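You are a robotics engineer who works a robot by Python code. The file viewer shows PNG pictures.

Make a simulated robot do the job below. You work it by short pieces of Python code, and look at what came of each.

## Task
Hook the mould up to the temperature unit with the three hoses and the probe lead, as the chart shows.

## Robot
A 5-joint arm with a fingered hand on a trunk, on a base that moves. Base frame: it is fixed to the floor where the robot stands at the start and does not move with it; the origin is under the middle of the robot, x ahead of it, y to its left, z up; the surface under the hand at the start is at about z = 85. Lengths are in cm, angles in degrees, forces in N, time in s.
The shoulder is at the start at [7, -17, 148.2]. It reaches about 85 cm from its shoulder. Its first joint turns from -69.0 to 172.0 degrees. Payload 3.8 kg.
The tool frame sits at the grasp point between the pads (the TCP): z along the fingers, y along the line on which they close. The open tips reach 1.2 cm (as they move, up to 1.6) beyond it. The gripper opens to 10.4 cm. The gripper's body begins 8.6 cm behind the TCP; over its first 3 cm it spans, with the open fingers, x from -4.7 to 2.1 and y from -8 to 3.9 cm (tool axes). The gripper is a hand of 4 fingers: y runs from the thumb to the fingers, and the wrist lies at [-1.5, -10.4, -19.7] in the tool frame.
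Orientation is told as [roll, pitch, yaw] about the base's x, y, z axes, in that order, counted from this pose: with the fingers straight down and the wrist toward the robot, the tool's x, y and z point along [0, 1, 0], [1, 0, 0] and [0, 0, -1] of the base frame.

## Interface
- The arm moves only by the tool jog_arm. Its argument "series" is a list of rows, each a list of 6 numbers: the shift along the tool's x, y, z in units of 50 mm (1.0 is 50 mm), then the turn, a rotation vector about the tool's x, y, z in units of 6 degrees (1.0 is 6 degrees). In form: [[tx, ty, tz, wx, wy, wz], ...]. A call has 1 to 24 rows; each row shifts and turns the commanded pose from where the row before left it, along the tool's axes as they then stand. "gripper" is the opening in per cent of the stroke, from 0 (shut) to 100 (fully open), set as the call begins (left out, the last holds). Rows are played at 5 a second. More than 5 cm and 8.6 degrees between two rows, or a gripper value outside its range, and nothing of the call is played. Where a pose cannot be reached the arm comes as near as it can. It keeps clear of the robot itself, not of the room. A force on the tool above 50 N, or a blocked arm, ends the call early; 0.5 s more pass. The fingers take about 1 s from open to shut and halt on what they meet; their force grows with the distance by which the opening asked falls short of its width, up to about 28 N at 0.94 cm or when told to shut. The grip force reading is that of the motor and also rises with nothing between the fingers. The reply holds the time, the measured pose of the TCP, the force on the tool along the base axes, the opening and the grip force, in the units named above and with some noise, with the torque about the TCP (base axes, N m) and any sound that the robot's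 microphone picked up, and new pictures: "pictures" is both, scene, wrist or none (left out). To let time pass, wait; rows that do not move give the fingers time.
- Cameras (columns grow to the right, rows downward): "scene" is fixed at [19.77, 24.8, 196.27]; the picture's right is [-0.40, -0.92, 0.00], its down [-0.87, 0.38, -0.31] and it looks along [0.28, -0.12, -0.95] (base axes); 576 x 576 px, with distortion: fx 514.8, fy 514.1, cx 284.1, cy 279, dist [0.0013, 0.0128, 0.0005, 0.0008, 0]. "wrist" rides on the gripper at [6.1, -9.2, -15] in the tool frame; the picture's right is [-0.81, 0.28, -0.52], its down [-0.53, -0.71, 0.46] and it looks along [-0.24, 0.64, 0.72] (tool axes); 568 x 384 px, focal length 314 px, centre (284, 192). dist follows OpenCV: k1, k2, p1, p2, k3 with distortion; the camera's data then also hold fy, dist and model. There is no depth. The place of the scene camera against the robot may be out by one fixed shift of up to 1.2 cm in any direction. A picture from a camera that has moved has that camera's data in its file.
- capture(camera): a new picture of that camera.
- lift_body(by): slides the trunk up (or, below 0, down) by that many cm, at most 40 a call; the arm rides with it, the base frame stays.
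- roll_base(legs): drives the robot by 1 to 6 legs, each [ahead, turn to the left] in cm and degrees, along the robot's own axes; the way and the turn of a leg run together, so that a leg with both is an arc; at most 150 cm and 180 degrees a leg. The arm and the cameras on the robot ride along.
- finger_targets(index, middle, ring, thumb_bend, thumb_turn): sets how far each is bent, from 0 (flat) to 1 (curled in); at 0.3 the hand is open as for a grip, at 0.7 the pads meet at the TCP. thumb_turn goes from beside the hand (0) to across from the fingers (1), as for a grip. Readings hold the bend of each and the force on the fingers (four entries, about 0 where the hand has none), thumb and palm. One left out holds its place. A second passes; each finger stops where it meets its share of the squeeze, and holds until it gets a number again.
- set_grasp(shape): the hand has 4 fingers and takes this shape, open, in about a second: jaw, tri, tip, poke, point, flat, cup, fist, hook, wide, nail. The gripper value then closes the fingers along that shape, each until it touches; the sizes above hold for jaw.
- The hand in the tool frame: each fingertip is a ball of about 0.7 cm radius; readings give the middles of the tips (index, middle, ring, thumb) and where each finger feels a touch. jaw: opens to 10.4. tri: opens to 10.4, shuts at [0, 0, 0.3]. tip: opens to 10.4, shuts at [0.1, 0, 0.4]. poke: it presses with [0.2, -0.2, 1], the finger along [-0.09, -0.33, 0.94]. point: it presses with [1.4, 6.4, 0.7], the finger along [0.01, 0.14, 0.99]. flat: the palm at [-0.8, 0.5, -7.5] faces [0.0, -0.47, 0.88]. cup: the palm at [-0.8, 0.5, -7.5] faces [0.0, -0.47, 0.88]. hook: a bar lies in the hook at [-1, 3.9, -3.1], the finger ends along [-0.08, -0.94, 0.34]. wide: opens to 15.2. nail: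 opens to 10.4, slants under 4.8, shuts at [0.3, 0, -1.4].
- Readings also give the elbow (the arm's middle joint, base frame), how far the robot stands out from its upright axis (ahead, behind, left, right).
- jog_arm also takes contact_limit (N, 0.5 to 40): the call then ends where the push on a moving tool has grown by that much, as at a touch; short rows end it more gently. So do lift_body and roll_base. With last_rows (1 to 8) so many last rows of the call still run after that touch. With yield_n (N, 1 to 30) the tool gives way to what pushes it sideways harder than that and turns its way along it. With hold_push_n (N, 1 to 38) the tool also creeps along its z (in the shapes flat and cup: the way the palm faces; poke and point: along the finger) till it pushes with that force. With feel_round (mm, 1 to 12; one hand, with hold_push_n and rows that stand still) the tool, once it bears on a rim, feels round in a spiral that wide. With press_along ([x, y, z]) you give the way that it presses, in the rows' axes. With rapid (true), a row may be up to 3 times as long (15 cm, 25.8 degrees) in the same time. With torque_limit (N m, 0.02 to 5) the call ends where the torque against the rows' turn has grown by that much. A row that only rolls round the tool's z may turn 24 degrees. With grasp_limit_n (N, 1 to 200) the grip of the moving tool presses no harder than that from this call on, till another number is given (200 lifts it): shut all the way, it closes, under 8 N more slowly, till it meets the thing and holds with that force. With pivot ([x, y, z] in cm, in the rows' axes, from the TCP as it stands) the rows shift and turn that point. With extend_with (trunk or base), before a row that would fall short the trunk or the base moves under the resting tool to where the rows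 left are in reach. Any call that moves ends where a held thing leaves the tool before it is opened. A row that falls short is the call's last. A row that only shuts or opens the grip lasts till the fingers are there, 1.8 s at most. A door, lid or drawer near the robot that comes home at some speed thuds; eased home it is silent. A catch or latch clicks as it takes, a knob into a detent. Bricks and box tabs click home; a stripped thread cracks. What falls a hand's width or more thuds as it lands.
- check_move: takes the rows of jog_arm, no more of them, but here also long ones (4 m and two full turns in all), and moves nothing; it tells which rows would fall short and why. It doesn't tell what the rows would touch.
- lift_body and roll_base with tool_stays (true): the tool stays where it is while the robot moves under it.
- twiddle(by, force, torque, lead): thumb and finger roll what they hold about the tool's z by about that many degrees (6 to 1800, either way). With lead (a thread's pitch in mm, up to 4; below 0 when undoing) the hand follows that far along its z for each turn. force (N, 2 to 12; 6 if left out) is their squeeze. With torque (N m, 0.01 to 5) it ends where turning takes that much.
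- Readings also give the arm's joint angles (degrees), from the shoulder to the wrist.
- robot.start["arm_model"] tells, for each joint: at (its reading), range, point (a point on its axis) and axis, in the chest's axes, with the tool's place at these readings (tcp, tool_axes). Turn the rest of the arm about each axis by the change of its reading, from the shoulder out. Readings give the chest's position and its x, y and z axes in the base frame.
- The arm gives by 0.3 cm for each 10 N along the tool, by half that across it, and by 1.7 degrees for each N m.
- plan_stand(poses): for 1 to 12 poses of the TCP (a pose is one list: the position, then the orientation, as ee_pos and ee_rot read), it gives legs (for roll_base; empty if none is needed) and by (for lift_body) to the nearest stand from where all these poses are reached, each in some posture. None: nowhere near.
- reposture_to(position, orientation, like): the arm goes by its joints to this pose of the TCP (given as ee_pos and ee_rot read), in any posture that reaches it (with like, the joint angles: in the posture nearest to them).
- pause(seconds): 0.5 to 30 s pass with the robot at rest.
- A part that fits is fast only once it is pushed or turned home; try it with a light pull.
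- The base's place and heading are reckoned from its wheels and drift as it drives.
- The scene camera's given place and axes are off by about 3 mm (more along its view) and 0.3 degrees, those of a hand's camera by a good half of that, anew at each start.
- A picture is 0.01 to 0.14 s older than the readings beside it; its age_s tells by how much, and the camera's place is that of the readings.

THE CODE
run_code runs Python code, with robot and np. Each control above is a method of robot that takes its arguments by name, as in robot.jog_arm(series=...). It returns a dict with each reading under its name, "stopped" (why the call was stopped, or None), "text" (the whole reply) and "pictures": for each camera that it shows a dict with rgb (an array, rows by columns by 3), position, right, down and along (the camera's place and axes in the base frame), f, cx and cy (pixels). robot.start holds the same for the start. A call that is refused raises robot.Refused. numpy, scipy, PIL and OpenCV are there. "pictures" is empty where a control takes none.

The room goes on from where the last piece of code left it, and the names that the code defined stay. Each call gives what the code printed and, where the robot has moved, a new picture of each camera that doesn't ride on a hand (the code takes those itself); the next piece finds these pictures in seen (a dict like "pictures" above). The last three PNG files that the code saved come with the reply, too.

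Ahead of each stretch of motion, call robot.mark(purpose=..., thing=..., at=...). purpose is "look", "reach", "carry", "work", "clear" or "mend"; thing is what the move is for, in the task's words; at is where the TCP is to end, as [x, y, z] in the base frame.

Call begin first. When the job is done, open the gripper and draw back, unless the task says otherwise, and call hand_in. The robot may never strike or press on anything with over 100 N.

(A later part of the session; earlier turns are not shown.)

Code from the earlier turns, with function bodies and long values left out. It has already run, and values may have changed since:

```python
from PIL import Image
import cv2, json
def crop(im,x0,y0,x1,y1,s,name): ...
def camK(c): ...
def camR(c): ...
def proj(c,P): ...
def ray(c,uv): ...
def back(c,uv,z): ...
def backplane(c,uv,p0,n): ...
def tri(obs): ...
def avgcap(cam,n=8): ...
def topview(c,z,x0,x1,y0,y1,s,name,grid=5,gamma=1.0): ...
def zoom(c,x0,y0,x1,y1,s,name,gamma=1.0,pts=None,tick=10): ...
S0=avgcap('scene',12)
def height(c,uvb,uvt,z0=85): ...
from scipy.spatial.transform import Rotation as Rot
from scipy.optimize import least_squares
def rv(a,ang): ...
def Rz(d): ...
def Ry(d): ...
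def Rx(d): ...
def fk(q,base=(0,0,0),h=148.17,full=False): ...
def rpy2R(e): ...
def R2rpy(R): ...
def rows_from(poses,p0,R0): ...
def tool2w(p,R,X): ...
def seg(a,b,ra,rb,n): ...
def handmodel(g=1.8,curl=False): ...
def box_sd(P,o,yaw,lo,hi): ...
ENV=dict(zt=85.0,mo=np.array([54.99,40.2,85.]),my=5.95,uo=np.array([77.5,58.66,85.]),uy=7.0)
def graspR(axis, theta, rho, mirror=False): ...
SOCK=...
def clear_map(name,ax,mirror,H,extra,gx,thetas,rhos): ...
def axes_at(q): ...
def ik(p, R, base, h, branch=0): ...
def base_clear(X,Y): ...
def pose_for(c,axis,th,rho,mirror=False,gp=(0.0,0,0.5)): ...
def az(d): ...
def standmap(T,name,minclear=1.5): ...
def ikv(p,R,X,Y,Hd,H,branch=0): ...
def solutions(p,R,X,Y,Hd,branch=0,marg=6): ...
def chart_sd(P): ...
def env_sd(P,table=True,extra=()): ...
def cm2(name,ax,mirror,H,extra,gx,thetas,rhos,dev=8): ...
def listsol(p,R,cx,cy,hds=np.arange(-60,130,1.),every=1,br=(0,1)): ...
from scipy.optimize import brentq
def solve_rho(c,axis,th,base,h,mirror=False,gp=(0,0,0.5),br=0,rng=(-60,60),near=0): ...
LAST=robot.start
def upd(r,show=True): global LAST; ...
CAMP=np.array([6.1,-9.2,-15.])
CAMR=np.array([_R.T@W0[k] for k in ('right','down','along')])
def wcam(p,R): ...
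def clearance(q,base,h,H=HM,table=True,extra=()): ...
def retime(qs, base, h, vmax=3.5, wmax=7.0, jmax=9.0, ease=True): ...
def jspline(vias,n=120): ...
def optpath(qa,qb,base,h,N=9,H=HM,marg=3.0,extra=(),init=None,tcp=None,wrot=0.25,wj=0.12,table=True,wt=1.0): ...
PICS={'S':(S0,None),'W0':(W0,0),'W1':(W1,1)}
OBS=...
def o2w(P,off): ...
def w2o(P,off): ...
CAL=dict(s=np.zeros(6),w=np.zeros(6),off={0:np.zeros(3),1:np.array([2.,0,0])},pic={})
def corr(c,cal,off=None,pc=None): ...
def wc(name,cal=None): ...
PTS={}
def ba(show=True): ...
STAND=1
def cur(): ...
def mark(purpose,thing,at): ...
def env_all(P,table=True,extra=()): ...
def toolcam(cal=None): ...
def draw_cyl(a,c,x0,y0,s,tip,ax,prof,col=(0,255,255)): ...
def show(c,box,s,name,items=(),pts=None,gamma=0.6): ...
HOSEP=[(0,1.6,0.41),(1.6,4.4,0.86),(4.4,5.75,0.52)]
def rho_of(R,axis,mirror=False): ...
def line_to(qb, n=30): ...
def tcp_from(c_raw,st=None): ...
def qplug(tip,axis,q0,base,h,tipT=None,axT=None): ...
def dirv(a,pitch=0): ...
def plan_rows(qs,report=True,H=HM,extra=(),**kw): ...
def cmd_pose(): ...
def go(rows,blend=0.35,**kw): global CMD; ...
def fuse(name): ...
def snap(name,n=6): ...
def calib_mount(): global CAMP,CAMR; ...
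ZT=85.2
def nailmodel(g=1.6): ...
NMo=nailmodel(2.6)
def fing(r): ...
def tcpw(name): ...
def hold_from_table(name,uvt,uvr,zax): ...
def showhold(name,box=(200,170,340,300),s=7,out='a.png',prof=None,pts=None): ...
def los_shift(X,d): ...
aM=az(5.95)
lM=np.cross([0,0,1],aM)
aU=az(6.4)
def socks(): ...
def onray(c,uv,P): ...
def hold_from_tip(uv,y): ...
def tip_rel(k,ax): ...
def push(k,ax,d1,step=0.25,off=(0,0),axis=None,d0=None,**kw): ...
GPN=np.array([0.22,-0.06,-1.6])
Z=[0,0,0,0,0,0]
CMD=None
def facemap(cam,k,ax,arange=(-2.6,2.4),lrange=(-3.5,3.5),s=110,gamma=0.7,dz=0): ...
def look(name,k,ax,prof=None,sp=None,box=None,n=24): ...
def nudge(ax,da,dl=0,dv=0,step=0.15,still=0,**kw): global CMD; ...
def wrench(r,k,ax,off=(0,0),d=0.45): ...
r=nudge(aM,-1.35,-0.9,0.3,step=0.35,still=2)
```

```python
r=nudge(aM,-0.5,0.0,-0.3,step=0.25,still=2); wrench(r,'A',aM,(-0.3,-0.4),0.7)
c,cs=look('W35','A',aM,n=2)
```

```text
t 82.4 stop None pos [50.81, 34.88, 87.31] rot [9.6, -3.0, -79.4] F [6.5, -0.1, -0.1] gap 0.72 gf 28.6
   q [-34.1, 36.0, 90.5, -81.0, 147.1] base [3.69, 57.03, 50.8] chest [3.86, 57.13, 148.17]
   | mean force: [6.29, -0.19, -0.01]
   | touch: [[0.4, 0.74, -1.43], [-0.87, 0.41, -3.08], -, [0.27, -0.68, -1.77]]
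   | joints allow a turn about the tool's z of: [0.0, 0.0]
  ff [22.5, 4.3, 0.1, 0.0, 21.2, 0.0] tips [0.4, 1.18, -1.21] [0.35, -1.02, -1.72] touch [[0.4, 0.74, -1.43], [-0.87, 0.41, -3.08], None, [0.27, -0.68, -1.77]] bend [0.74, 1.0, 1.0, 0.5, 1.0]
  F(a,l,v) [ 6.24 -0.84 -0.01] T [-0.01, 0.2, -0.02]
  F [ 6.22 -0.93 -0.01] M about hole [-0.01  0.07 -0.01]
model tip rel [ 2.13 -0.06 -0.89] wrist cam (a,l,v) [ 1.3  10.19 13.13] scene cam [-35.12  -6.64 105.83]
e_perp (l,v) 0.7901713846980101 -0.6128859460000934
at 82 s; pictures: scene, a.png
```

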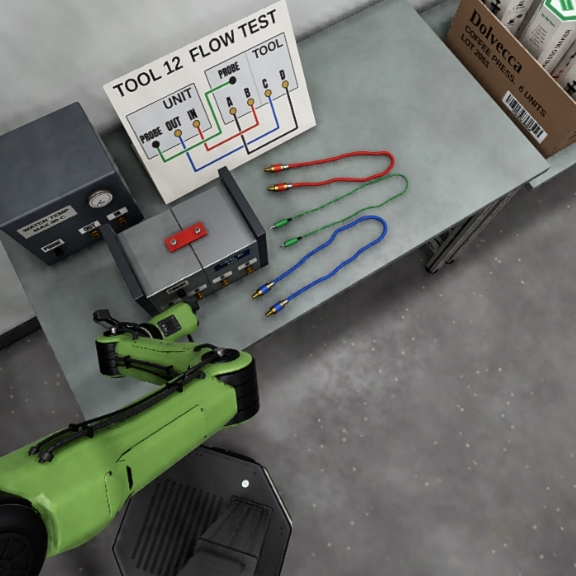

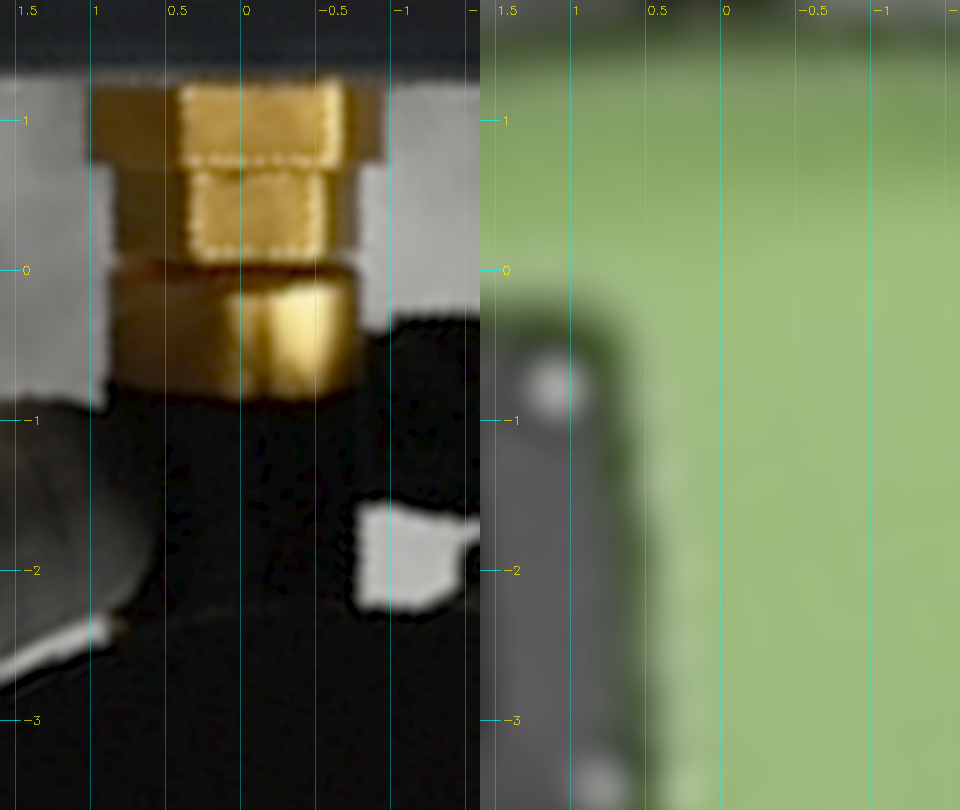

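```python
cs0=wc('S'); 
def trace(mask,uv0,uv1):
    import heapq
    from scipy.ndimage import distance_transform_edt, gaussian_filter1d
    up=4; M=cv2.resize(mask.astype(np.float32),None,fx=up,fy=up,interpolation=cv2.INTER_CUBIC); cost=1/(np.clip(M/M.max(),0.02,1)**3)
    from scipy.sparse import lil_matrix
    s=(int((uv0[1]+.5)*up),int((uv0[0]+.5)*up)); g=(int((uv1[1]+.5)*up),int((uv1[0]+.5)*up)); D={s:0}; prev={}; pq=[(0,s)]
    while pq:
        d,u=heapq.heappop(pq)
        if u==g: break
        if d>D[u]: continue
        for a in (-1,0,1):
            for b in (-1,0,1):
                v=(u[0]+a,u[1]+b)
                if (a or b) and 0<=v[0]<M.shape[0] and 0<=v[1]<M.shape[1]:
                    nd=d+cost[v]*np.hypot(a,b)
                    if nd<D.get(v,1e18): D[v]=nd; prev[v]=u; heapq.heappush(pq,(nd,v))
    P=[g]
    while P[-1]!=s: P.append(prev[P[-1]])
    P=gaussian_filter1d(np.array(P,float)[::-1,::-1]/up-0.4,5,axis=0,mode='nearest'); return P
I=S0['rgb'].astype(float)
for nm,m,a,b in (('red',I[...,0]-I[...,1],(292,185),(288.5,165.7)),('blue',I[...,2]-I[...,0],(274.5,281.5),(287.5,300.5))):
    P=back(cs0,trace(np.clip(m,0,None),a,b),85.55); print(nm,np.linalg.norm(np.diff(P,axis=0),axis=1).sum())
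Qm=Rz(5.6)
print('block front top',(backplane(cs0,[(146.8,297.3),(255.6,240.4)],ENV['mo'],Qm[:,0])-ENV['mo'])@Qm)
for z in (101.4,101.7,102): print(z,(back(cs0,[(121.5,230.3),(216,185.7)],z)-ENV['mo'])@Qm,(back(wc('W1'),[(223.3,43.5),(239,3),(399,20),(400,65)],z)-ENV['mo'])@Qm)
print('IN',(SOCK['IN']-ENV['mo'])@Qm,'Lbi',(PTS['Lbi']-ENV['mo'])@Qm)
ut=backplane(cs0,[(115,171),(0,228),(143.3,217.5),(100.2,199.5)],ENV['uo'],aU); print('unit corners rel IN',(ut-SOCK['IN'])@Rz(6.4))
print((backplane(wc('W1'),[(180,126),(170,98),(141,10)],ENV['uo'],aU)-SOCK['IN'])@Rz(6.4))
```

```text
red 53.505288469666766
blue 61.78133216993052
block front top [[ -0.    -1.99  16.21]
 [ -0.   -25.49  16.94]]
101.4 [[ 15.12  -3.31  16.2 ]
 [ 14.9  -24.19  16.2 ]] [[ 14.88  -4.72  16.2 ]
 [ 15.08 -10.9   16.2 ]
 [  0.12 -11.4   16.2 ]
 [  0.08  -5.03  16.2 ]]
101.7 [[ 14.96  -3.34  16.5 ]
 [ 14.74 -24.15  16.5 ]] [[ 14.72  -4.31  16.5 ]
 [ 14.92 -10.38  16.5 ]
 [  0.22 -10.87  16.5 ]
 [  0.18  -4.62  16.5 ]]
102 [[ 14.8   -3.36  16.8 ]
 [ 14.57 -24.11  16.8 ]] [[ 14.56  -3.9   16.8 ]
 [ 14.76  -9.86  16.8 ]
 [  0.33 -10.34  16.8 ]
 [  0.29  -4.2   16.8 ]]
IN [22.19 -3.29  6.14] Lbi [16.88 -1.85 18.05]
unit corners rel IN [[ 1.2  -4.48 16.8 ]
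 [ 1.2  18.97 16.2 ]
 [ 1.2  -4.46 -4.24]
 [ 1.2   1.02 10.21]]
[[ 1.2  -3.71 -4.49]
 [ 1.2  -3.85  0.17]
 [ 1.2  -4.52 10.09]]
at 82 s; pictures: none, as the robot has not moved
```

```python
ENV.update(bb=15.0)
def env_all(P,table=True,extra=()):
    E=ENV
    ds=[box_sd(P,E['mo'],E['my'],(0,-1.8,0),(16.95,0,18.1)),box_sd(P,E['mo'],E['my'],(0,-27.7,0),(16.95,-25.9,18.1)),box_sd(P,E['mo'],E['my'],(0,-25.9,0),(15.0,-1.8,16.3)),
        box_sd(P,SOCK['IN'],6.4,(1.2,-4.3,-6),(20,19.3,16)),box_sd(P,SOCK['IN'],6.4,(0.1,-1.4,7.9),(1.2,3.6,12.9)),chart_sd(P+np.array([0.9,0.6,-0.4]))]
    if table: ds.append(box_sd(P,(36.6,59.3,E['zt']),7.9,(0,-112.5,-4),(62,0,0)))
    for a,b,r in extra:
        t=np.clip((P-a)@(b-a)/((b-a)@(b-a)),0,1); ds.append(np.linalg.norm(P-a-t[:,None]*(b-a),axis=1)-r)
    return np.array(ds)
def sock_ex(plugged=()):
    ex=[]
    for k in SOCK:
        ax=aU if k in ('IN','OUT','UP') else aM
        ex.append((SOCK[k]+ax*(-3.6 if k in plugged else 0.75),SOCK[k]+ax*1.3,0.7 if k in ('MP','UP') else 0.9))
    return ex
p0,R0,q0,base,h=cur(); pc=p0+R0@GPN; print(pc)
s1=solve_rho(pc+[-0.8,0,2.2],aM,11,base,h,gp=GPN); s2=solve_rho(pc+[-3,-1,7],aM,14,base,h,gp=GPN); s3=solve_rho(pc+[-5,-5,13],az(12),16,base,h,gp=GPN); print(s1[:2],s2[:2],s3[:2])
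rows,poses=plan_rows(jspline([q0,s1[1],s2[1],s3[1]]),H=NMo,extra=sock_ex(),vmax=2.2)
mark('clear','black hose, plug in port A',s3[2])
r=go([Z,Z]+rows,gripper=28); fing(r)
c=snap('W36'); zoom(c,0,0,568,384,2.2,'a.png',0.6,tick=50)
```

```text
[52.03 34.42 88.92]
(5.568703003653423, array([-35.27,  36.62,  95.15, -87.99, 151.17])) (7.806449924996965, array([-44.27,  41.06, 107.98, -94.66, 158.93])) (12.137328811984558, array([-62.03,  53.11, 120.09, -95.44, 171.46]))
rows 9 max [0.1  0.27 0.39 0.3  0.24 0.34] hand clear 1.1 at 0 arm 7.4
t 86.8 stop None pos [45.6, 29.52, 100.53] rot [16.0, -12.3, -77.6] F [-0.3, 0.1, -0.9] gap 2.93 gf 0.1
   q [-62.3, 53.0, 120.6, -96.1, 171.9] base [3.69, 57.02, 50.8] chest [3.85, 57.05, 148.19]
   | joints allow a turn about the tool's z of: [0.0, 0.0]
   meas-cmd [-0.52 -0.08  0.16] [-0.26 -0.08  0.31]
  ff [0.0, 0.0, 0.0, 0.0, 0.0, 0.0] tips [0.19, 2.26, -1.4] [0.24, -2.25, -1.59] touch None bend [0.7, 0.93, 0.95, 0.5, 1.0]
at 87 s; pictures: scene, a.png
```

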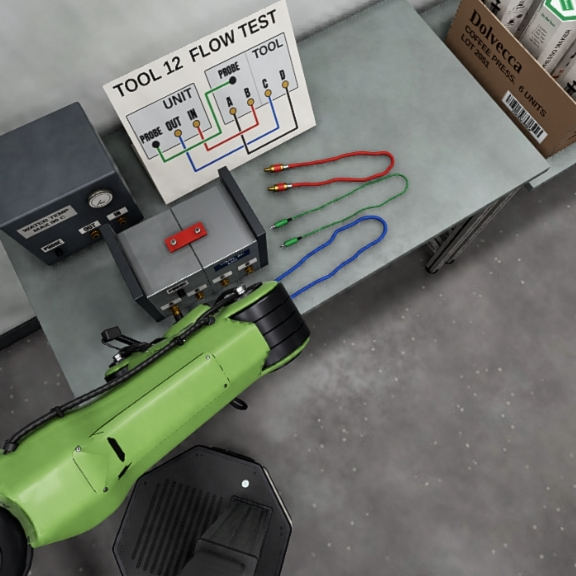

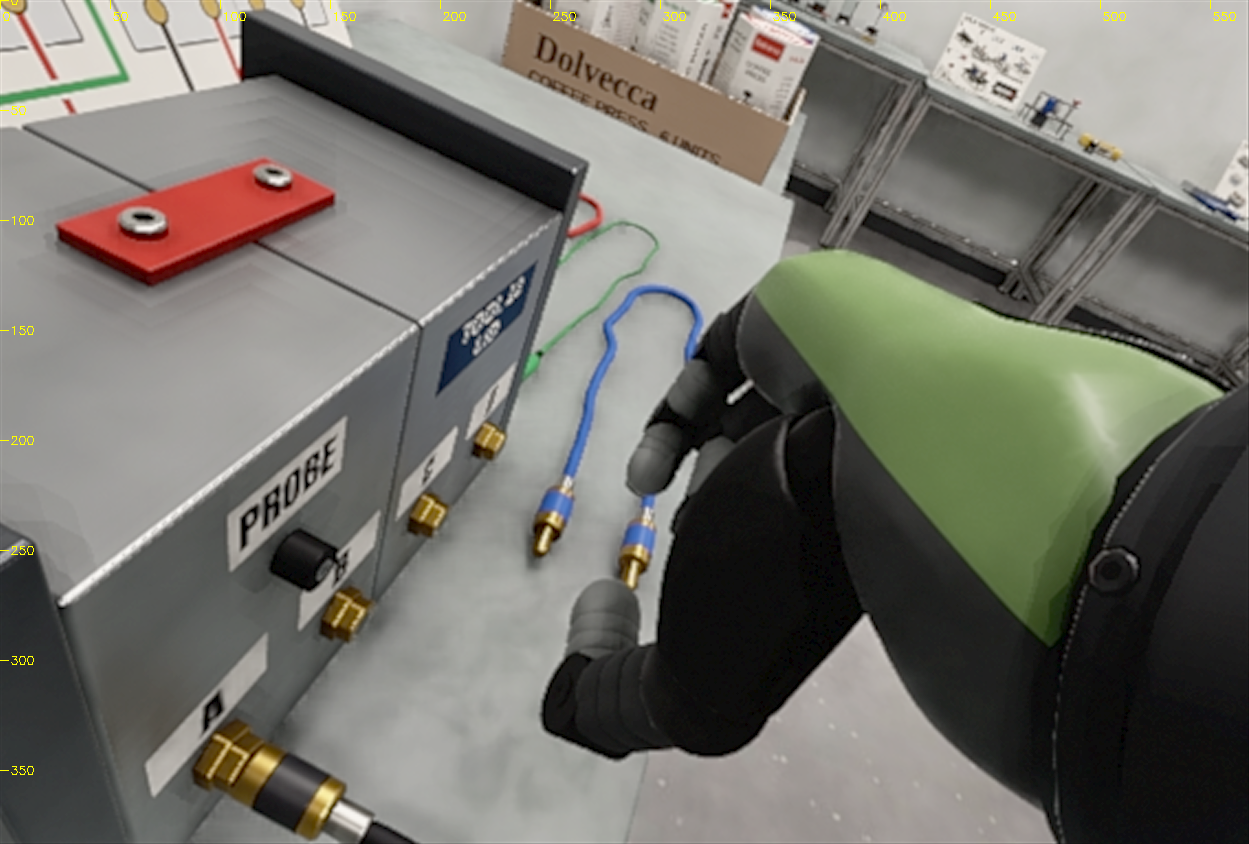

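```python
c=wc('W36'); zoom(c,55,180,185,384,5.5,'a.png',0.7); zoom(c,165,110,310,280,6.5,'b.png',0.7)
aB=az(103.5); cB=PTS['B2t']-aB*3.6; cB[2]=85.9
for hd in range(5,50,5):
    out=[]
    for hh in np.arange(124,149,3.):
        s=solve_rho(cB,aB,15,(base[0],base[1],hd),hh,gp=GPN); s2=solve_rho(SOCK['C']-aM*3.6,aM,15,(base[0],base[1],hd),hh,gp=GPN)
        if s is not None and abs(s[0])<4: out.append((hh,round(s[0],1),s[1].round().tolist(),None if s2 is None else (round(s2[0]),s2[1].round().tolist())))
    print(hd,out)
```

```text
5 []
10 []
15 []
20 []
25 [(np.float64(136.0), -3.8, [-56.0, 70.0, 68.0, 28.0, 88.0], (7, [-30.0, 49.0, 110.0, -91.0, 135.0]))]
30 [(np.float64(139.0), 0.7, [-51.0, 59.0, 56.0, 35.0, 81.0], (7, [-35.0, 49.0, 105.0, -87.0, 142.0]))]
35 []
40 [(np.float64(142.0), 0.5, [-46.0, 49.0, 36.0, 47.0, 79.0], (11, [-44.0, 49.0, 98.0, -82.0, 154.0]))]
45 [(np.float64(142.0), -2.9, [-47.0, 47.0, 31.0, 50.0, 81.0], (14, [-48.0, 49.0, 97.0, -84.0, 159.0]))]
at 87 s; pictures: a.png, b.png
```

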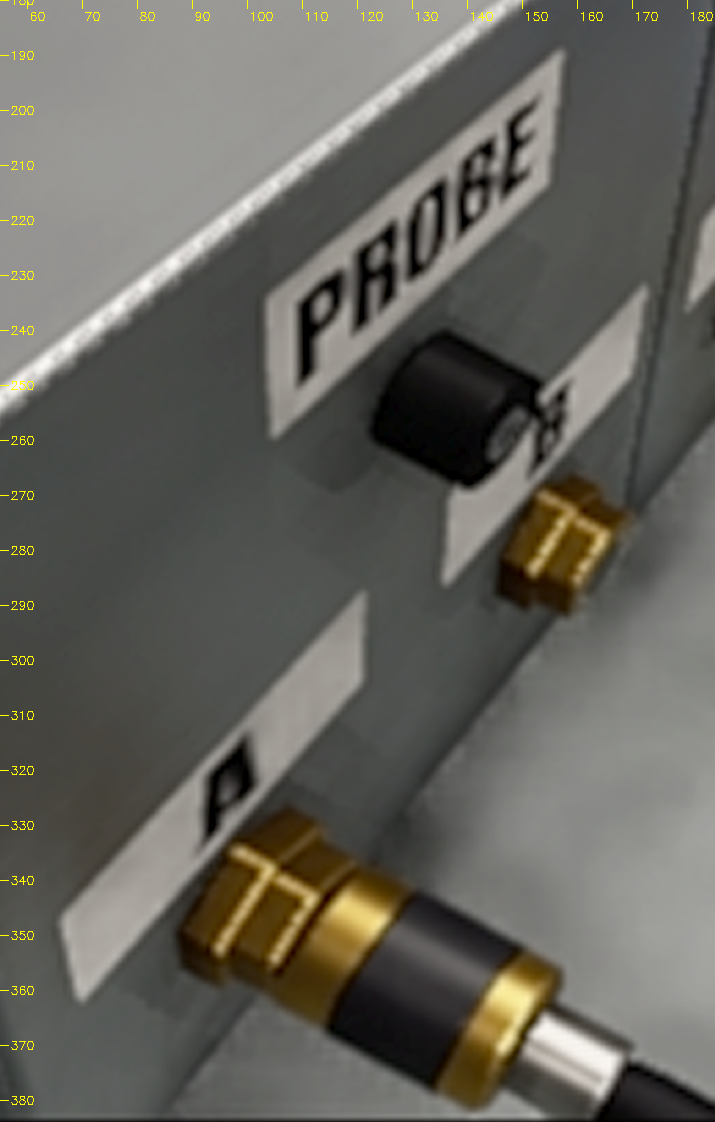

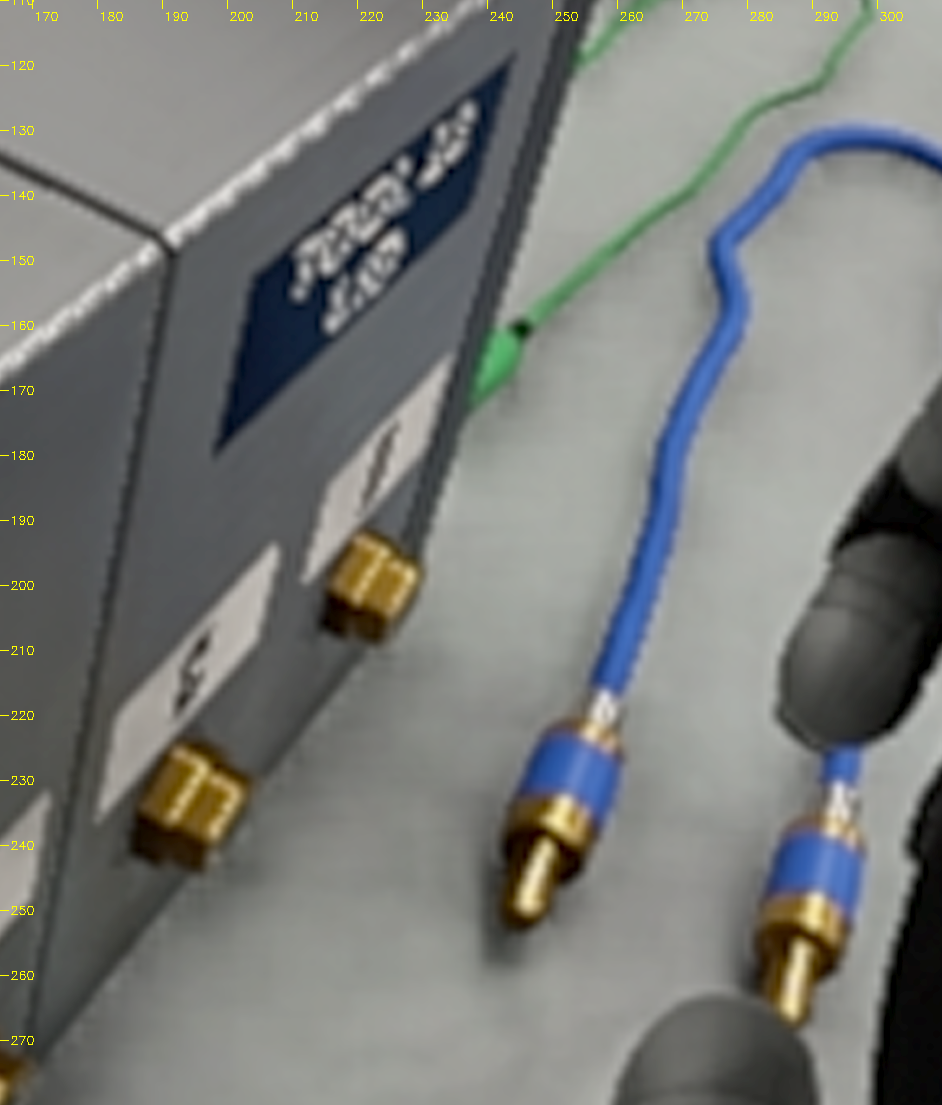

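```python
OBS['W36']={'MPtl':(103,234.2),'MPbl':(104.3,260.2),'MPtr':(158.1,188.2),'MPbr':(155.2,213.3),'Atl':(65.5,346.9),'Abl':(69.7,362.7),'Atr':(121.7,286.9),'Abr':(121.4,303.6),
'Bbl':(135.2,287.3),'Btr':(172.8,231.5),'Bbr':(170.5,246.9),'MP':(147.5,259.3),'Ctl':(182.2,220),'Cbl':(179.6,237.4),'Ctr':(208.1,192.8),'Cbr':(205,209.2),'Dtl':(215.5,183.5),'Dbl':(211.5,200.8),'Dtr':(235,163.8),'npl':(197.9,180.9),'B1t':(245.6,250.3),'B2t':(286.5,265.4),
'A':(110.3,346.8),'B':(164,283),'C':(199.8,237.8),'D':(226.6,203.7)}
OBS['W14'].update({'MP':(208.3,102.4),'A':(173.6,203.1),'B':(206.4,151),'C':(230.6,112.7),'D':(249.3,83.3)})
OBS['W21']={'A':(213,203.2),'Abl':(175.6,204.3)}
OBS['W22']={'A':tuple(proj(wc('W22'),SOCK['A']+aM*0.02)[0])}
cs0=wc('S'); OBS['S']['A']=tuple(proj(cs0,SOCK['A']-lM*0.125+aM*0.05)[0])
for k in ('K1c','K2c','R1c','R2c'):
    for o in OBS.values(): o.pop(k,None)
TIPS=[('W22',np.array([3.85,0.22,-0.94]),'A',aM)]
def pr_tip(P,cal):
    out=[]
    for nm,T,k,ax in TIPS:
        c=corr(PICS[nm][0],np.zeros(6),cal['off'][PICS[nm][1]],None); R=camR(c).T@CAMR; t=c['position']+R@(T-CAMP)
        d=t-P[k]; out+=[d@np.cross([0,0,1],ax)/0.08,d[2]/0.1]
    return out
def pr_lab(P,cal):
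    out=[]
    for k in ('A','B','C','D','MP','IN','OUT','UP'):
        ax=aU if k in ('IN','OUT','UP') else aM; l=np.cross([0,0,1],ax)
        for sfx,dl,dz in (('tl',2.25,2.25),('bl',2.25,0),('tr',-2.25,2.25),('br',-2.25,0)):
            if k+sfx in P and k in P:
                d=P[k+sfx]-P[k]; out+=[(d@ax-1.2)/0.06,(d@l-dl)/0.06,(d[2]-1.38-dz)/0.08]
    out+=[(P[k][2]-P['A'][2])/0.05 for k in 'BCD']+[(P[k][2]-P['IN'][2])/0.05 for k in ('OUT','UP')]
    return out
TOBS=[((3.85,0.22,-0.94),(229.3,210.3))]
def pr_pinch(P,cal):
    tc=toolcam(cal); u=proj(tc,[(0.3,-0.05,-1.58)])[0]; d=np.array([25.7,14.2]); d/=np.linalg.norm(d); e=u-np.array([229.3,210.3])
    return [(e[0]*d[1]-e[1]*d[0])/1.0]+list((proj(tc,[(0.62,2.43,0.44),(0.6,5.87,0.3)])-np.array([(277,219.3),(291,182)])).ravel()/2.0)
PRIOR=[pr_tip,pr_lab,pr_pinch,lambda P,cal:[(P[k][2]-85.92)/0.15 for k in ('K2t','B1t','B2t','R1t','R2t')]+[(P[k][2]-85.05)/0.15 for k in ('Lbb','Lfb')]]
calib_mount(); ba()
for n in ('A','B','C','D','MP','IN','OUT','UP','Lfb','Lbb','Lbi','B1t','B2t','K2t'): print(n,PTS[n])
print(pr_tip(PTS,CAL),np.round(pr_pinch(PTS,CAL),1))
```

```text
mount [  6.28  -9.08 -15.  ] [0.07 0.09 0.07]
scene [ 0.59  0.4   0.72 -0.09 -0.1   0.27] wrist [ 0.09  0.07 -0.17 -0.09 -0.17  0.08] off {0: array([0., 0., 0.]), 1: array([ 1.13, -0.65, -0.51])}
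S rms 0.19 {}
W0 rms 0.51 {'chk': [1.1, -0.5], 'chr': [-1.1, 0.5]}
W1 rms 0.23 {}
W2 rms 0.22 {}
W5 rms 0.32 {}
W14 rms 0.39 {'Cbr': [-0.4, 1.1]}
W36 rms 0.54 {'Dtl': [-0.1, 1.4], 'A': [1.7, 1.5]}
W21 rms 0.8 {'Abl': [0.0, 1.3]}
W22 rms 0.2 {}
A [53.56 34.4  89.51]
B [54.18 28.44 89.52]
C [54.81 22.5  89.52]
D [55.46 16.54 89.51]
MP [53.8  31.42 96.5 ]
IN [76.73 38.27 91.14]
OUT [75.97 44.72 91.1 ]
UP [75.   53.08 91.14]
Lfb [54.28 39.35 85.04]
Lbb [70.97 41.15 85.06]
Lbi [ 71.28  39.24 103.1 ]
B1t [51.09 17.99 85.83]
B2t [46.16 16.81 85.87]
K2t [66.36 50.59 85.9 ]
[np.float64(-0.6334846528521306), np.float64(-1.3857688692878867)] [-0.5  0.5  0.4  1.1  0.1]
at 87 s; pictures: none, as the robot has not moved
```

```python
def socks():
    for k in SOCK: SOCK[k]=PTS[k].copy()
    ENV.update(mo=np.r_[((PTS['Lfo']+PTS['Lfb'])/2)[:2],ZT],my=5.7)
ZT=85.03; ENV['zt']=ZT; socks()
def newstand():
    global STAND,CMD
    STAND+=1; CAL['off'][STAND]=CAL['off'][STAND-1].copy(); CMD=None
mark('reach','blue hose, near plug',[46.9,13.3,84.3])
r=upd(robot.roll_base(legs=[[0,-17]])); newstand()
c=snap('W37'); zoom(c,0,0,568,384,2.2,'a.png',0.6,[SOCK[k] for k in ('A','B','C','D','MP')]+[PTS['B1t'],PTS['B2t']],tick=50)
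S2=avgcap('scene',6); zoom(S2,90,290,310,460,5,'b.png',0.7)
```

```text
t 88.3 stop None pos [35.51, 18.22, 100.56] rot [16.0, -12.3, -95.0] F [-0.5, 0.0, -0.1] gap 2.93 gf 0.2
   q [-62.4, 53.1, 120.6, -96.0, 172.0] base [3.67, 56.76, 33.3] chest [3.9, 57.1, 148.19]
at 88 s; pictures: scene, a.png, b.png
```

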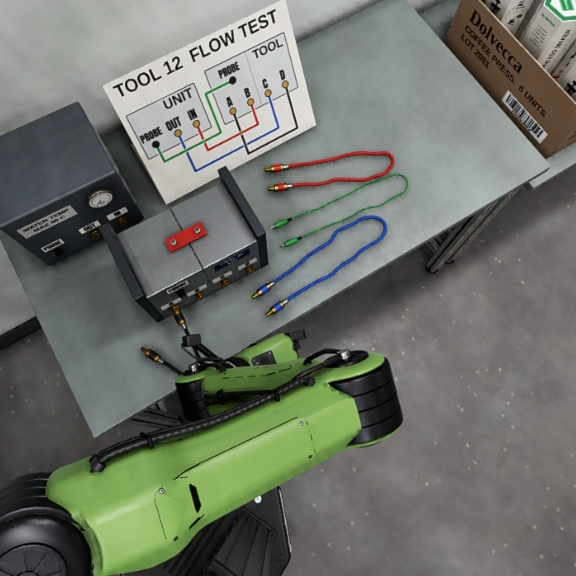

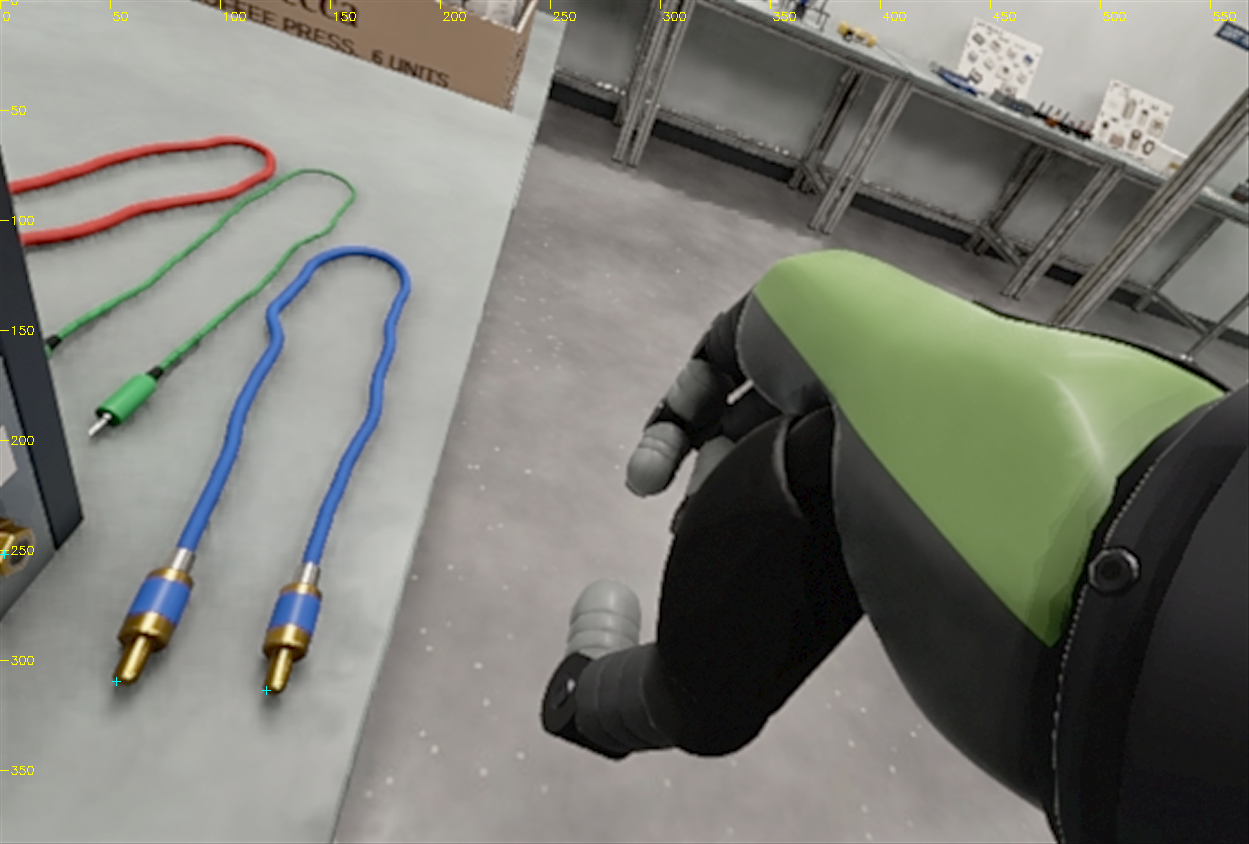

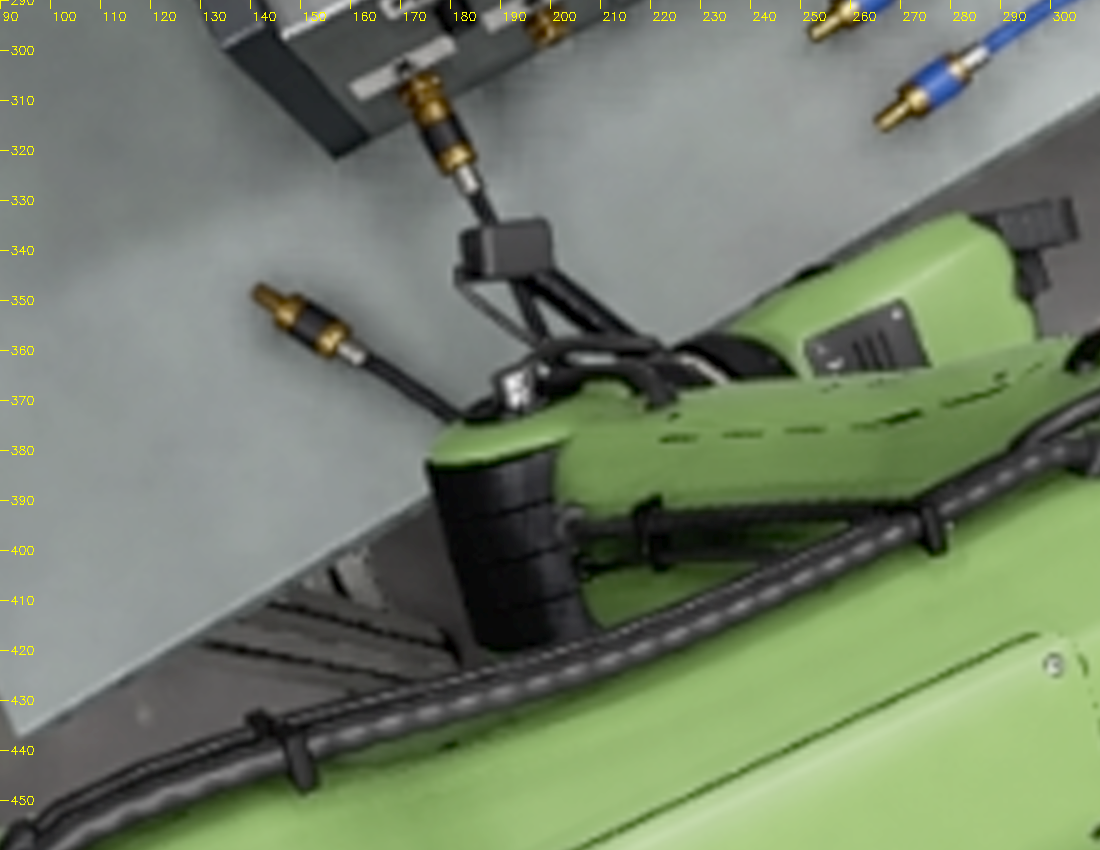

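```python
def locate(*names):
    st=PICS[names[0]][1]; o0=CAL['off'][st].copy()
    def res(x):
        out=[(x-o0)/np.array([3,3,1.0])]
        for nm in names:
            o=OBS[nm]; ns=[n for n in o if n in PTS]; c=corr(PICS[nm][0],CAL['w'],x,None)
            out.append((proj(c,[PTS[n] for n in ns])-np.array([o[n] for n in ns])).ravel()/1.0)
        return np.concatenate(out)
    s=least_squares(res,o0); CAL['off'][st]=s.x; print('off',s.x,'change',s.x-o0,'res',s.fun[3:].round(1))
OBS['S'].update({'Rfb':(267.8,263.7),'G1t':(279.5,246.3)})
OBS['W37']={'B1t':(57.5,307.5),'B2t':(125.3,311.5),'D':(9.5,249),'Rfb':(37.3,235.5),'G1t':(41,197.5)}
locate('W37')
c=wc('W37'); pk=back(c,[(125.3,311.5),(142.5,255.5)],85.88); aB=pk[0]-pk[1]; print(pk,np.degrees(np.arctan2(aB[1],aB[0]))); aB/=np.linalg.norm(aB)
p0,R0,q0,base,h=cur(); print(base)
def solve_h(c,axis,th,rho,base,br=0,gp=None):
    p,R=pose_for(c,axis,th,rho,False,GPN if gp is None else gp); hs=np.arange(100,160,0.5)
    v=np.array([np.nan if (s:=ik(p,R,base,x,br)) is None else s[1] for x in hs])
    out=[brentq(lambda x:ik(p,R,base,x,br)[1],hs[i],hs[i+1]) for i in range(len(hs)-1) if v[i]*v[i+1]<=0]
    return [(x,ik(p,R,base,x,br)[0]) for x in out]
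cB=PTS['B2t']-aB*3.55; cB[2]=85.9
for th in (12,15):
    sh=solve_h(cB,aB,th,0,base); print(th,sh)
hp,qp=sh[0]
s2=solve_rho(SOCK['C']-aM*3.6,aM,15,base,hp,gp=GPN); print(s2[:2])
qs=optpath(q0,qp,base,h,H=NMo,marg=3,extra=sock_ex('A'))
rows,poses=plan_rows(qs,H=NMo,extra=sock_ex('A'),vmax=3.5,wmax=7.5); print(np.array([p for p,R in poses]).round().tolist()); print(robot.check_move(series=rows[:24])['text'][:100])
```

```text
off [ 1.18 -0.23  0.11] change [0.05 0.42 0.62] res [ 0.7 -0.5 -0.2  0.1 -0.5  0.4]
[[46.15 16.8  85.88]
 [47.5  10.98 85.88]] 103.0538045567204
(np.float64(5.037396541340557), np.float64(56.76246450332676), np.float64(33.38129107960313))
12 [(141.11392471509336, array([-49.35,  55.35,  53.05,  33.24,  78.59]))]
15 [(140.12102900970987, array([-49.91,  56.24,  51.78,  37.18,  81.3 ]))]
(7.881471462385953, array([-37.06,  48.81, 102.03, -84.61, 145.33]))
rows 18 max [0.16 0.14 0.31 0.49 0.35 1.12] hand clear 4.1 at 14 arm 16.0
[[37.0, 18.0, 100.0], [38.0, 18.0, 99.0], [40.0, 17.0, 97.0], [41.0, 17.0, 96.0], [42.0, 17.0, 95.0], [42.0, 17.0, 94.0], [43.0, 16.0, 93.0], [44.0, 16.0, 92.0], [45.0, 16.0, 92.0], [45.0, 15.0, 91.0], [45.0, 15.0, 91.0], [46.0, 15.0, 91.0], [46.0, 15.0, 91.0], [47.0, 14.0, 91.0], [47.0, 14.0, 92.0], [47.0, 14.0, 92.0], [47.0, 14.0, 92.0], [47.0, 14.0, 92.0]]
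every row is in reach
fingertips at the last pose, as now bent (base frame): [[47.9, 14.1, 93.7], [4
at 88 s; pictures: scene
```

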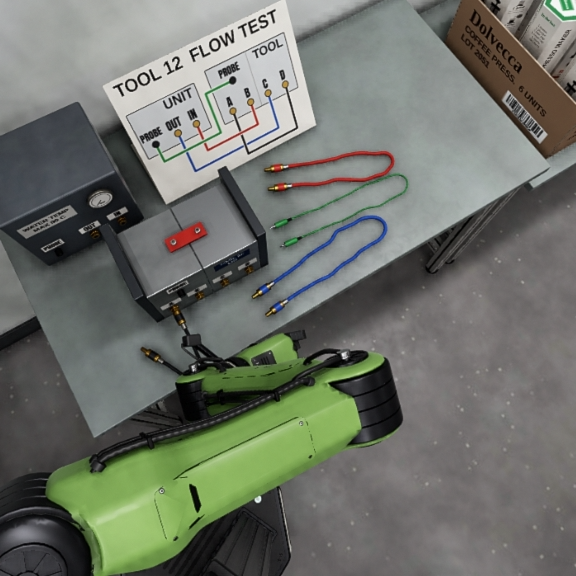

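```python
r=go(rows,gripper=23)
r=upd(robot.lift_body(by=-5.0)); CMD=None
c=snap('b1'); Image.fromarray(c['rgb']).resize((1136,768),Image.LANCZOS).save('a.png')
print(cur())
```

```text
t 92.9 stop None pos [45.68, 13.77, 92.32] rot [15.1, 0.1, 12.9] F [1.4, 0.1, -0.4] gap 2.36 gf 0.0
   q [-49.9, 56.4, 51.7, 37.3, 81.7] base [3.66, 56.76, 33.3] chest [3.84, 57.04, 148.19]
   | joints allow a turn about the tool's z of: [0.0, 0.0]
   meas-cmd [-0.08 -0.04 -0.06] [0.1  0.1  0.07]
t 93.9 stop None pos [45.83, 13.89, 87.32] rot [15.1, 0.1, 12.8] F [0.3, 0.4, -0.5] gap 2.36 gf 0.0
   q [-49.8, 56.3, 51.7, 37.2, 81.6] base [3.66, 56.76, 33.3] chest [3.75, 57.06, 143.16]
(array([47.05, 13.63, 87.32]), array([[-0.22,  0.97, -0.06],
       [ 0.94,  0.22,  0.25],
       [ 0.26, -0.  , -0.97]]), array([-49.8,  56.3,  51.7,  37.2,  81.6]), (np.float64(4.887474135494636), np.float64(56.722174650691485), np.float64(33.427394110182846)), 143.16)
at 94 s; pictures: scene, a.png
```

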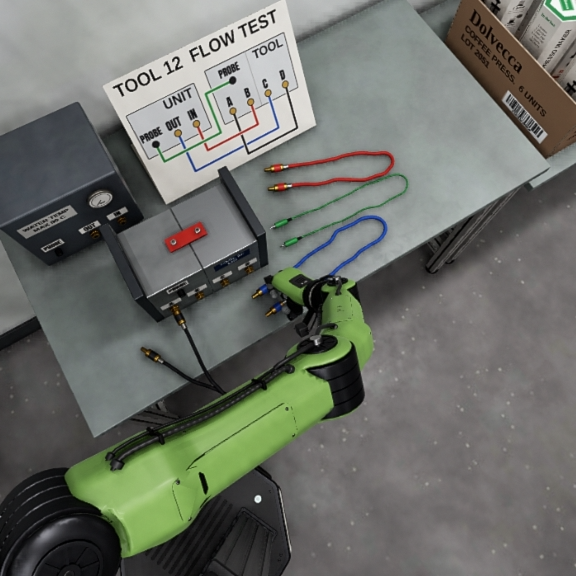

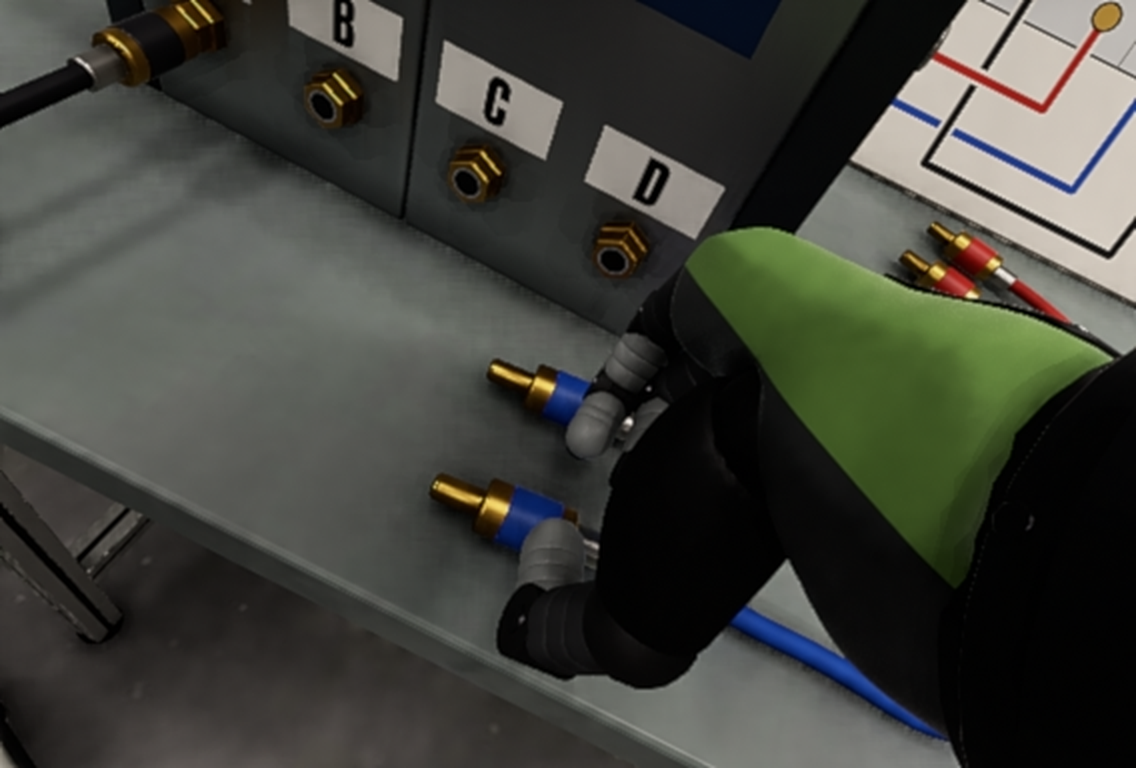

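```python
c=wc('b1'); print({k:PTS[k] for k in PTS if k[0]=='B' and len(k)==3})
show(c,(190,160,330,300),7,'a.png',[(PTS['B2t'],aB,HOSEP)],pts=[PTS['B2t'],PTS['B1t']],gamma=0.6)
show(c,(130,20,350,160),5,'b.png',pts=[SOCK[k] for k in 'BCD'],gamma=0.6)
```

```text
{'B2t': array([46.16, 16.81, 85.87]), 'B1t': array([51.09, 17.99, 85.83]), 'Bbl': array([55.1 , 30.78, 90.96]), 'Btl': array([55.13, 30.76, 93.21]), 'Bbr': array([55.6 , 26.27, 90.96]), 'Btr': array([55.61, 26.32, 93.16])}
at 94 s; pictures: a.png, b.png
```

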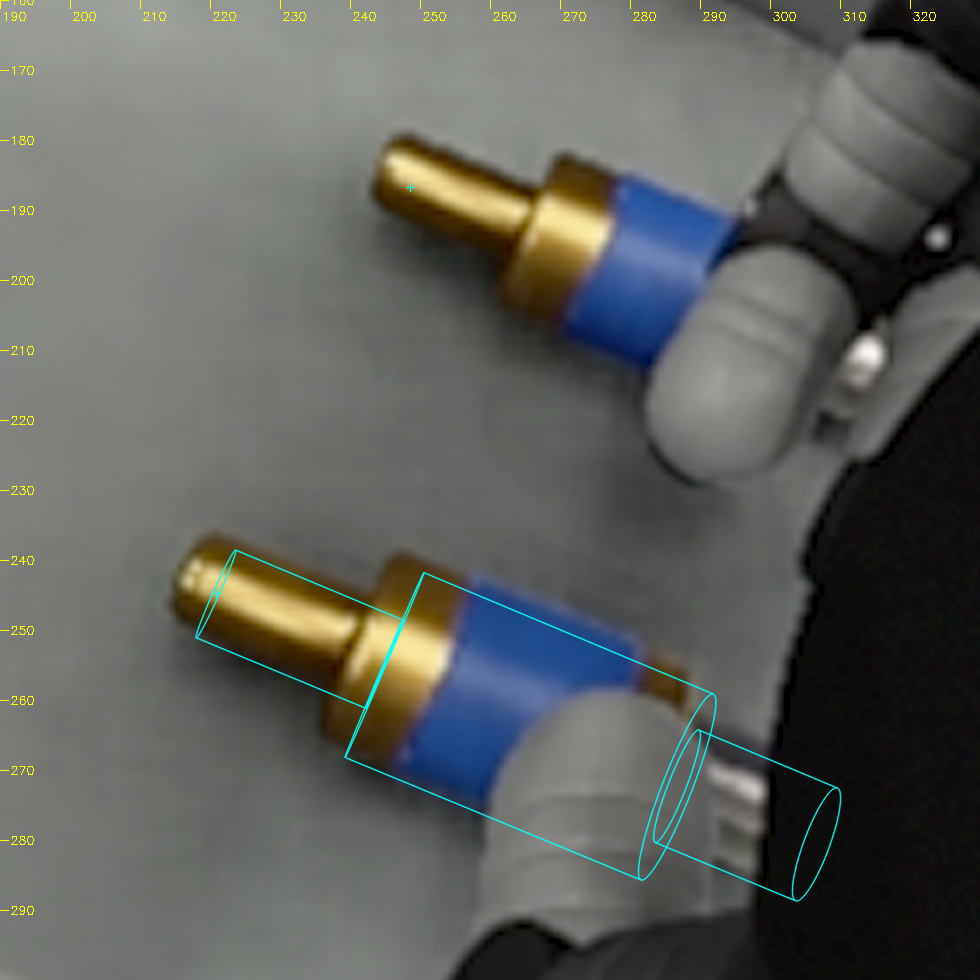

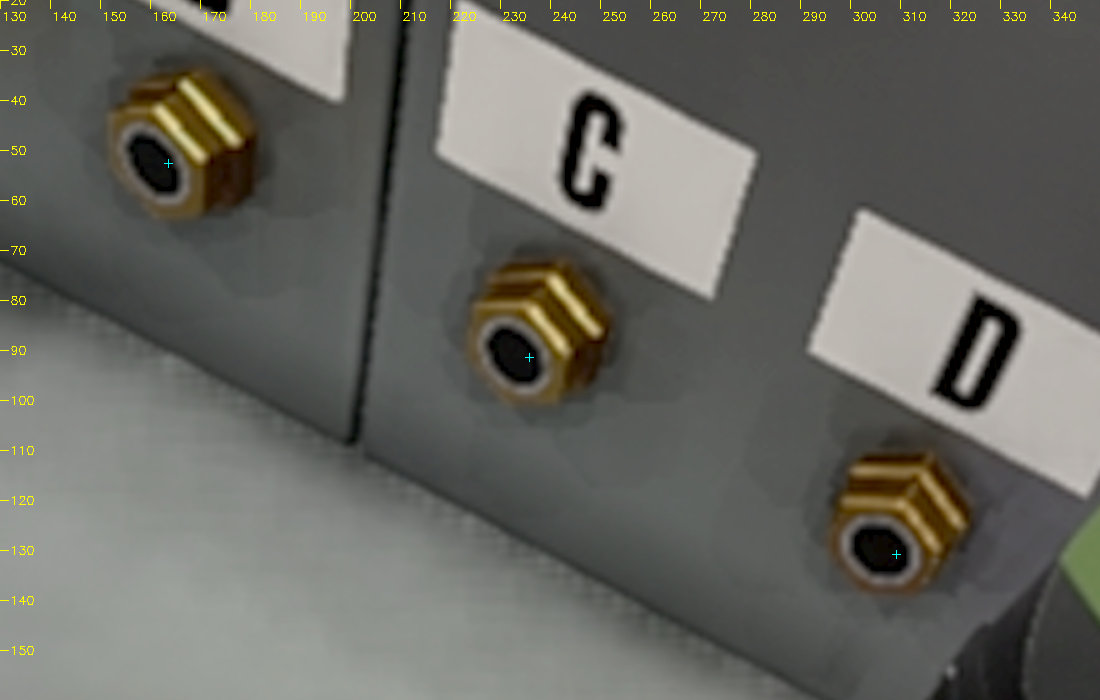

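```python
c=wc('b1')
pk=back(c,[(216.2,242.4),(240.0,252.8)],85.87); print(pk, az(pk[0]-pk[1]))
show(c,(190,200,330,300),7,'a.png',[(pk[0],dirv(103.0,0),HOSEP)],gamma=0.6)
tipB=pk[0]; aB=dirv(103.0,0); cB=tipB-aB*3.55; cB[2]=85.9
p0,R0,q0,base,h=cur(); print('pinch now',p0+R0@np.array(GPN),'target',cB)
for hh in (143.16,141,140.1):
    s=solve_rho(cB,aB,15,base,hh,gp=GPN); print(hh,s[0],s[1],s[2])
print(LAST['text'])
```

```text
[[46.11 17.12 85.87]
 [46.44 15.57 85.87]] [ 1.   -0.01  0.  ]
pinch now [47.04 13.42 88.92] target [46.91 13.66 85.9 ]
Traceback (most recent call last):
  File "code84", line 7, in <module>
    s=solve_rho(cB,aB,15,base,hh,gp=GPN); print(hh,s[0],s[1],s[2])
                                                   ~^^^
TypeError: 'NoneType' object is not subscriptable
at 94 s; pictures: a.png
```

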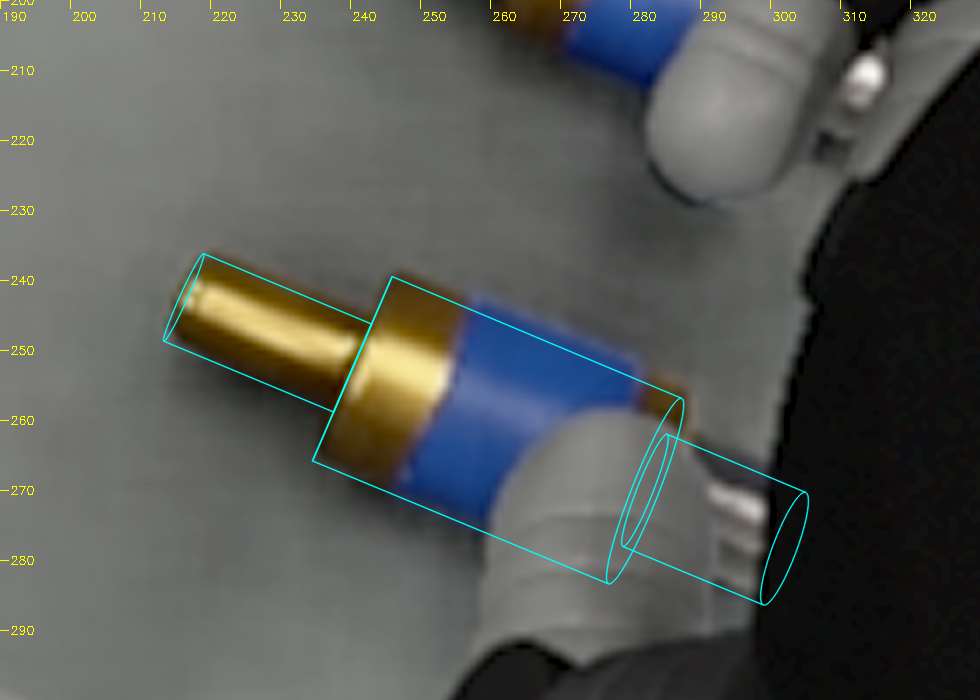

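```python
p0,R0,q0,base,h=cur()
# arm pose for the pick with the trunk 2 cm lower, played now (the trunk then does the last 2 cm)
for hh in (141.0,140.6,140.2):
    s=solve_rho(cB,aB,15,base,hh,gp=GPN); print(hh,None if s is None else (s[0],s[1],s[2]))
hh=solve_h(cB,aB,15,0,base)[0]; print(hh)
p,R=fk(hh[1],base,h); print(p-p0, p+R@np.array(GPN), Rot.from_matrix(R0.T@R).as_rotvec(degrees=True))
pa,Ra=fk(q0,base,h); print('fk-meas',pa-p0)
```

```text
141.0 (2.8319259467034117, array([-46.58,  53.6 ,  48.62,  39.3 ,  78.08]), array([47.  , 13.89, 84.3 ]))
140.6 (1.2691050127510062, array([-48.4 ,  54.98,  50.81,  37.65,  79.83]), array([46.96, 13.88, 84.3 ]))
140.2 (-0.24218720594165535, array([-50.14,  56.37,  52.77,  36.2 ,  81.56]), array([46.92, 13.87, 84.3 ]))
(140.26473915910032, array([-49.86,  56.14,  52.46,  36.42,  81.29]))
[-0.12  0.23 -0.11] [46.92 13.65 88.81] [-0.09 -0.1  -0.11]
fk-meas [-0.06 -0.09  0.08]
at 94 s; pictures: none, as the robot has not moved
```

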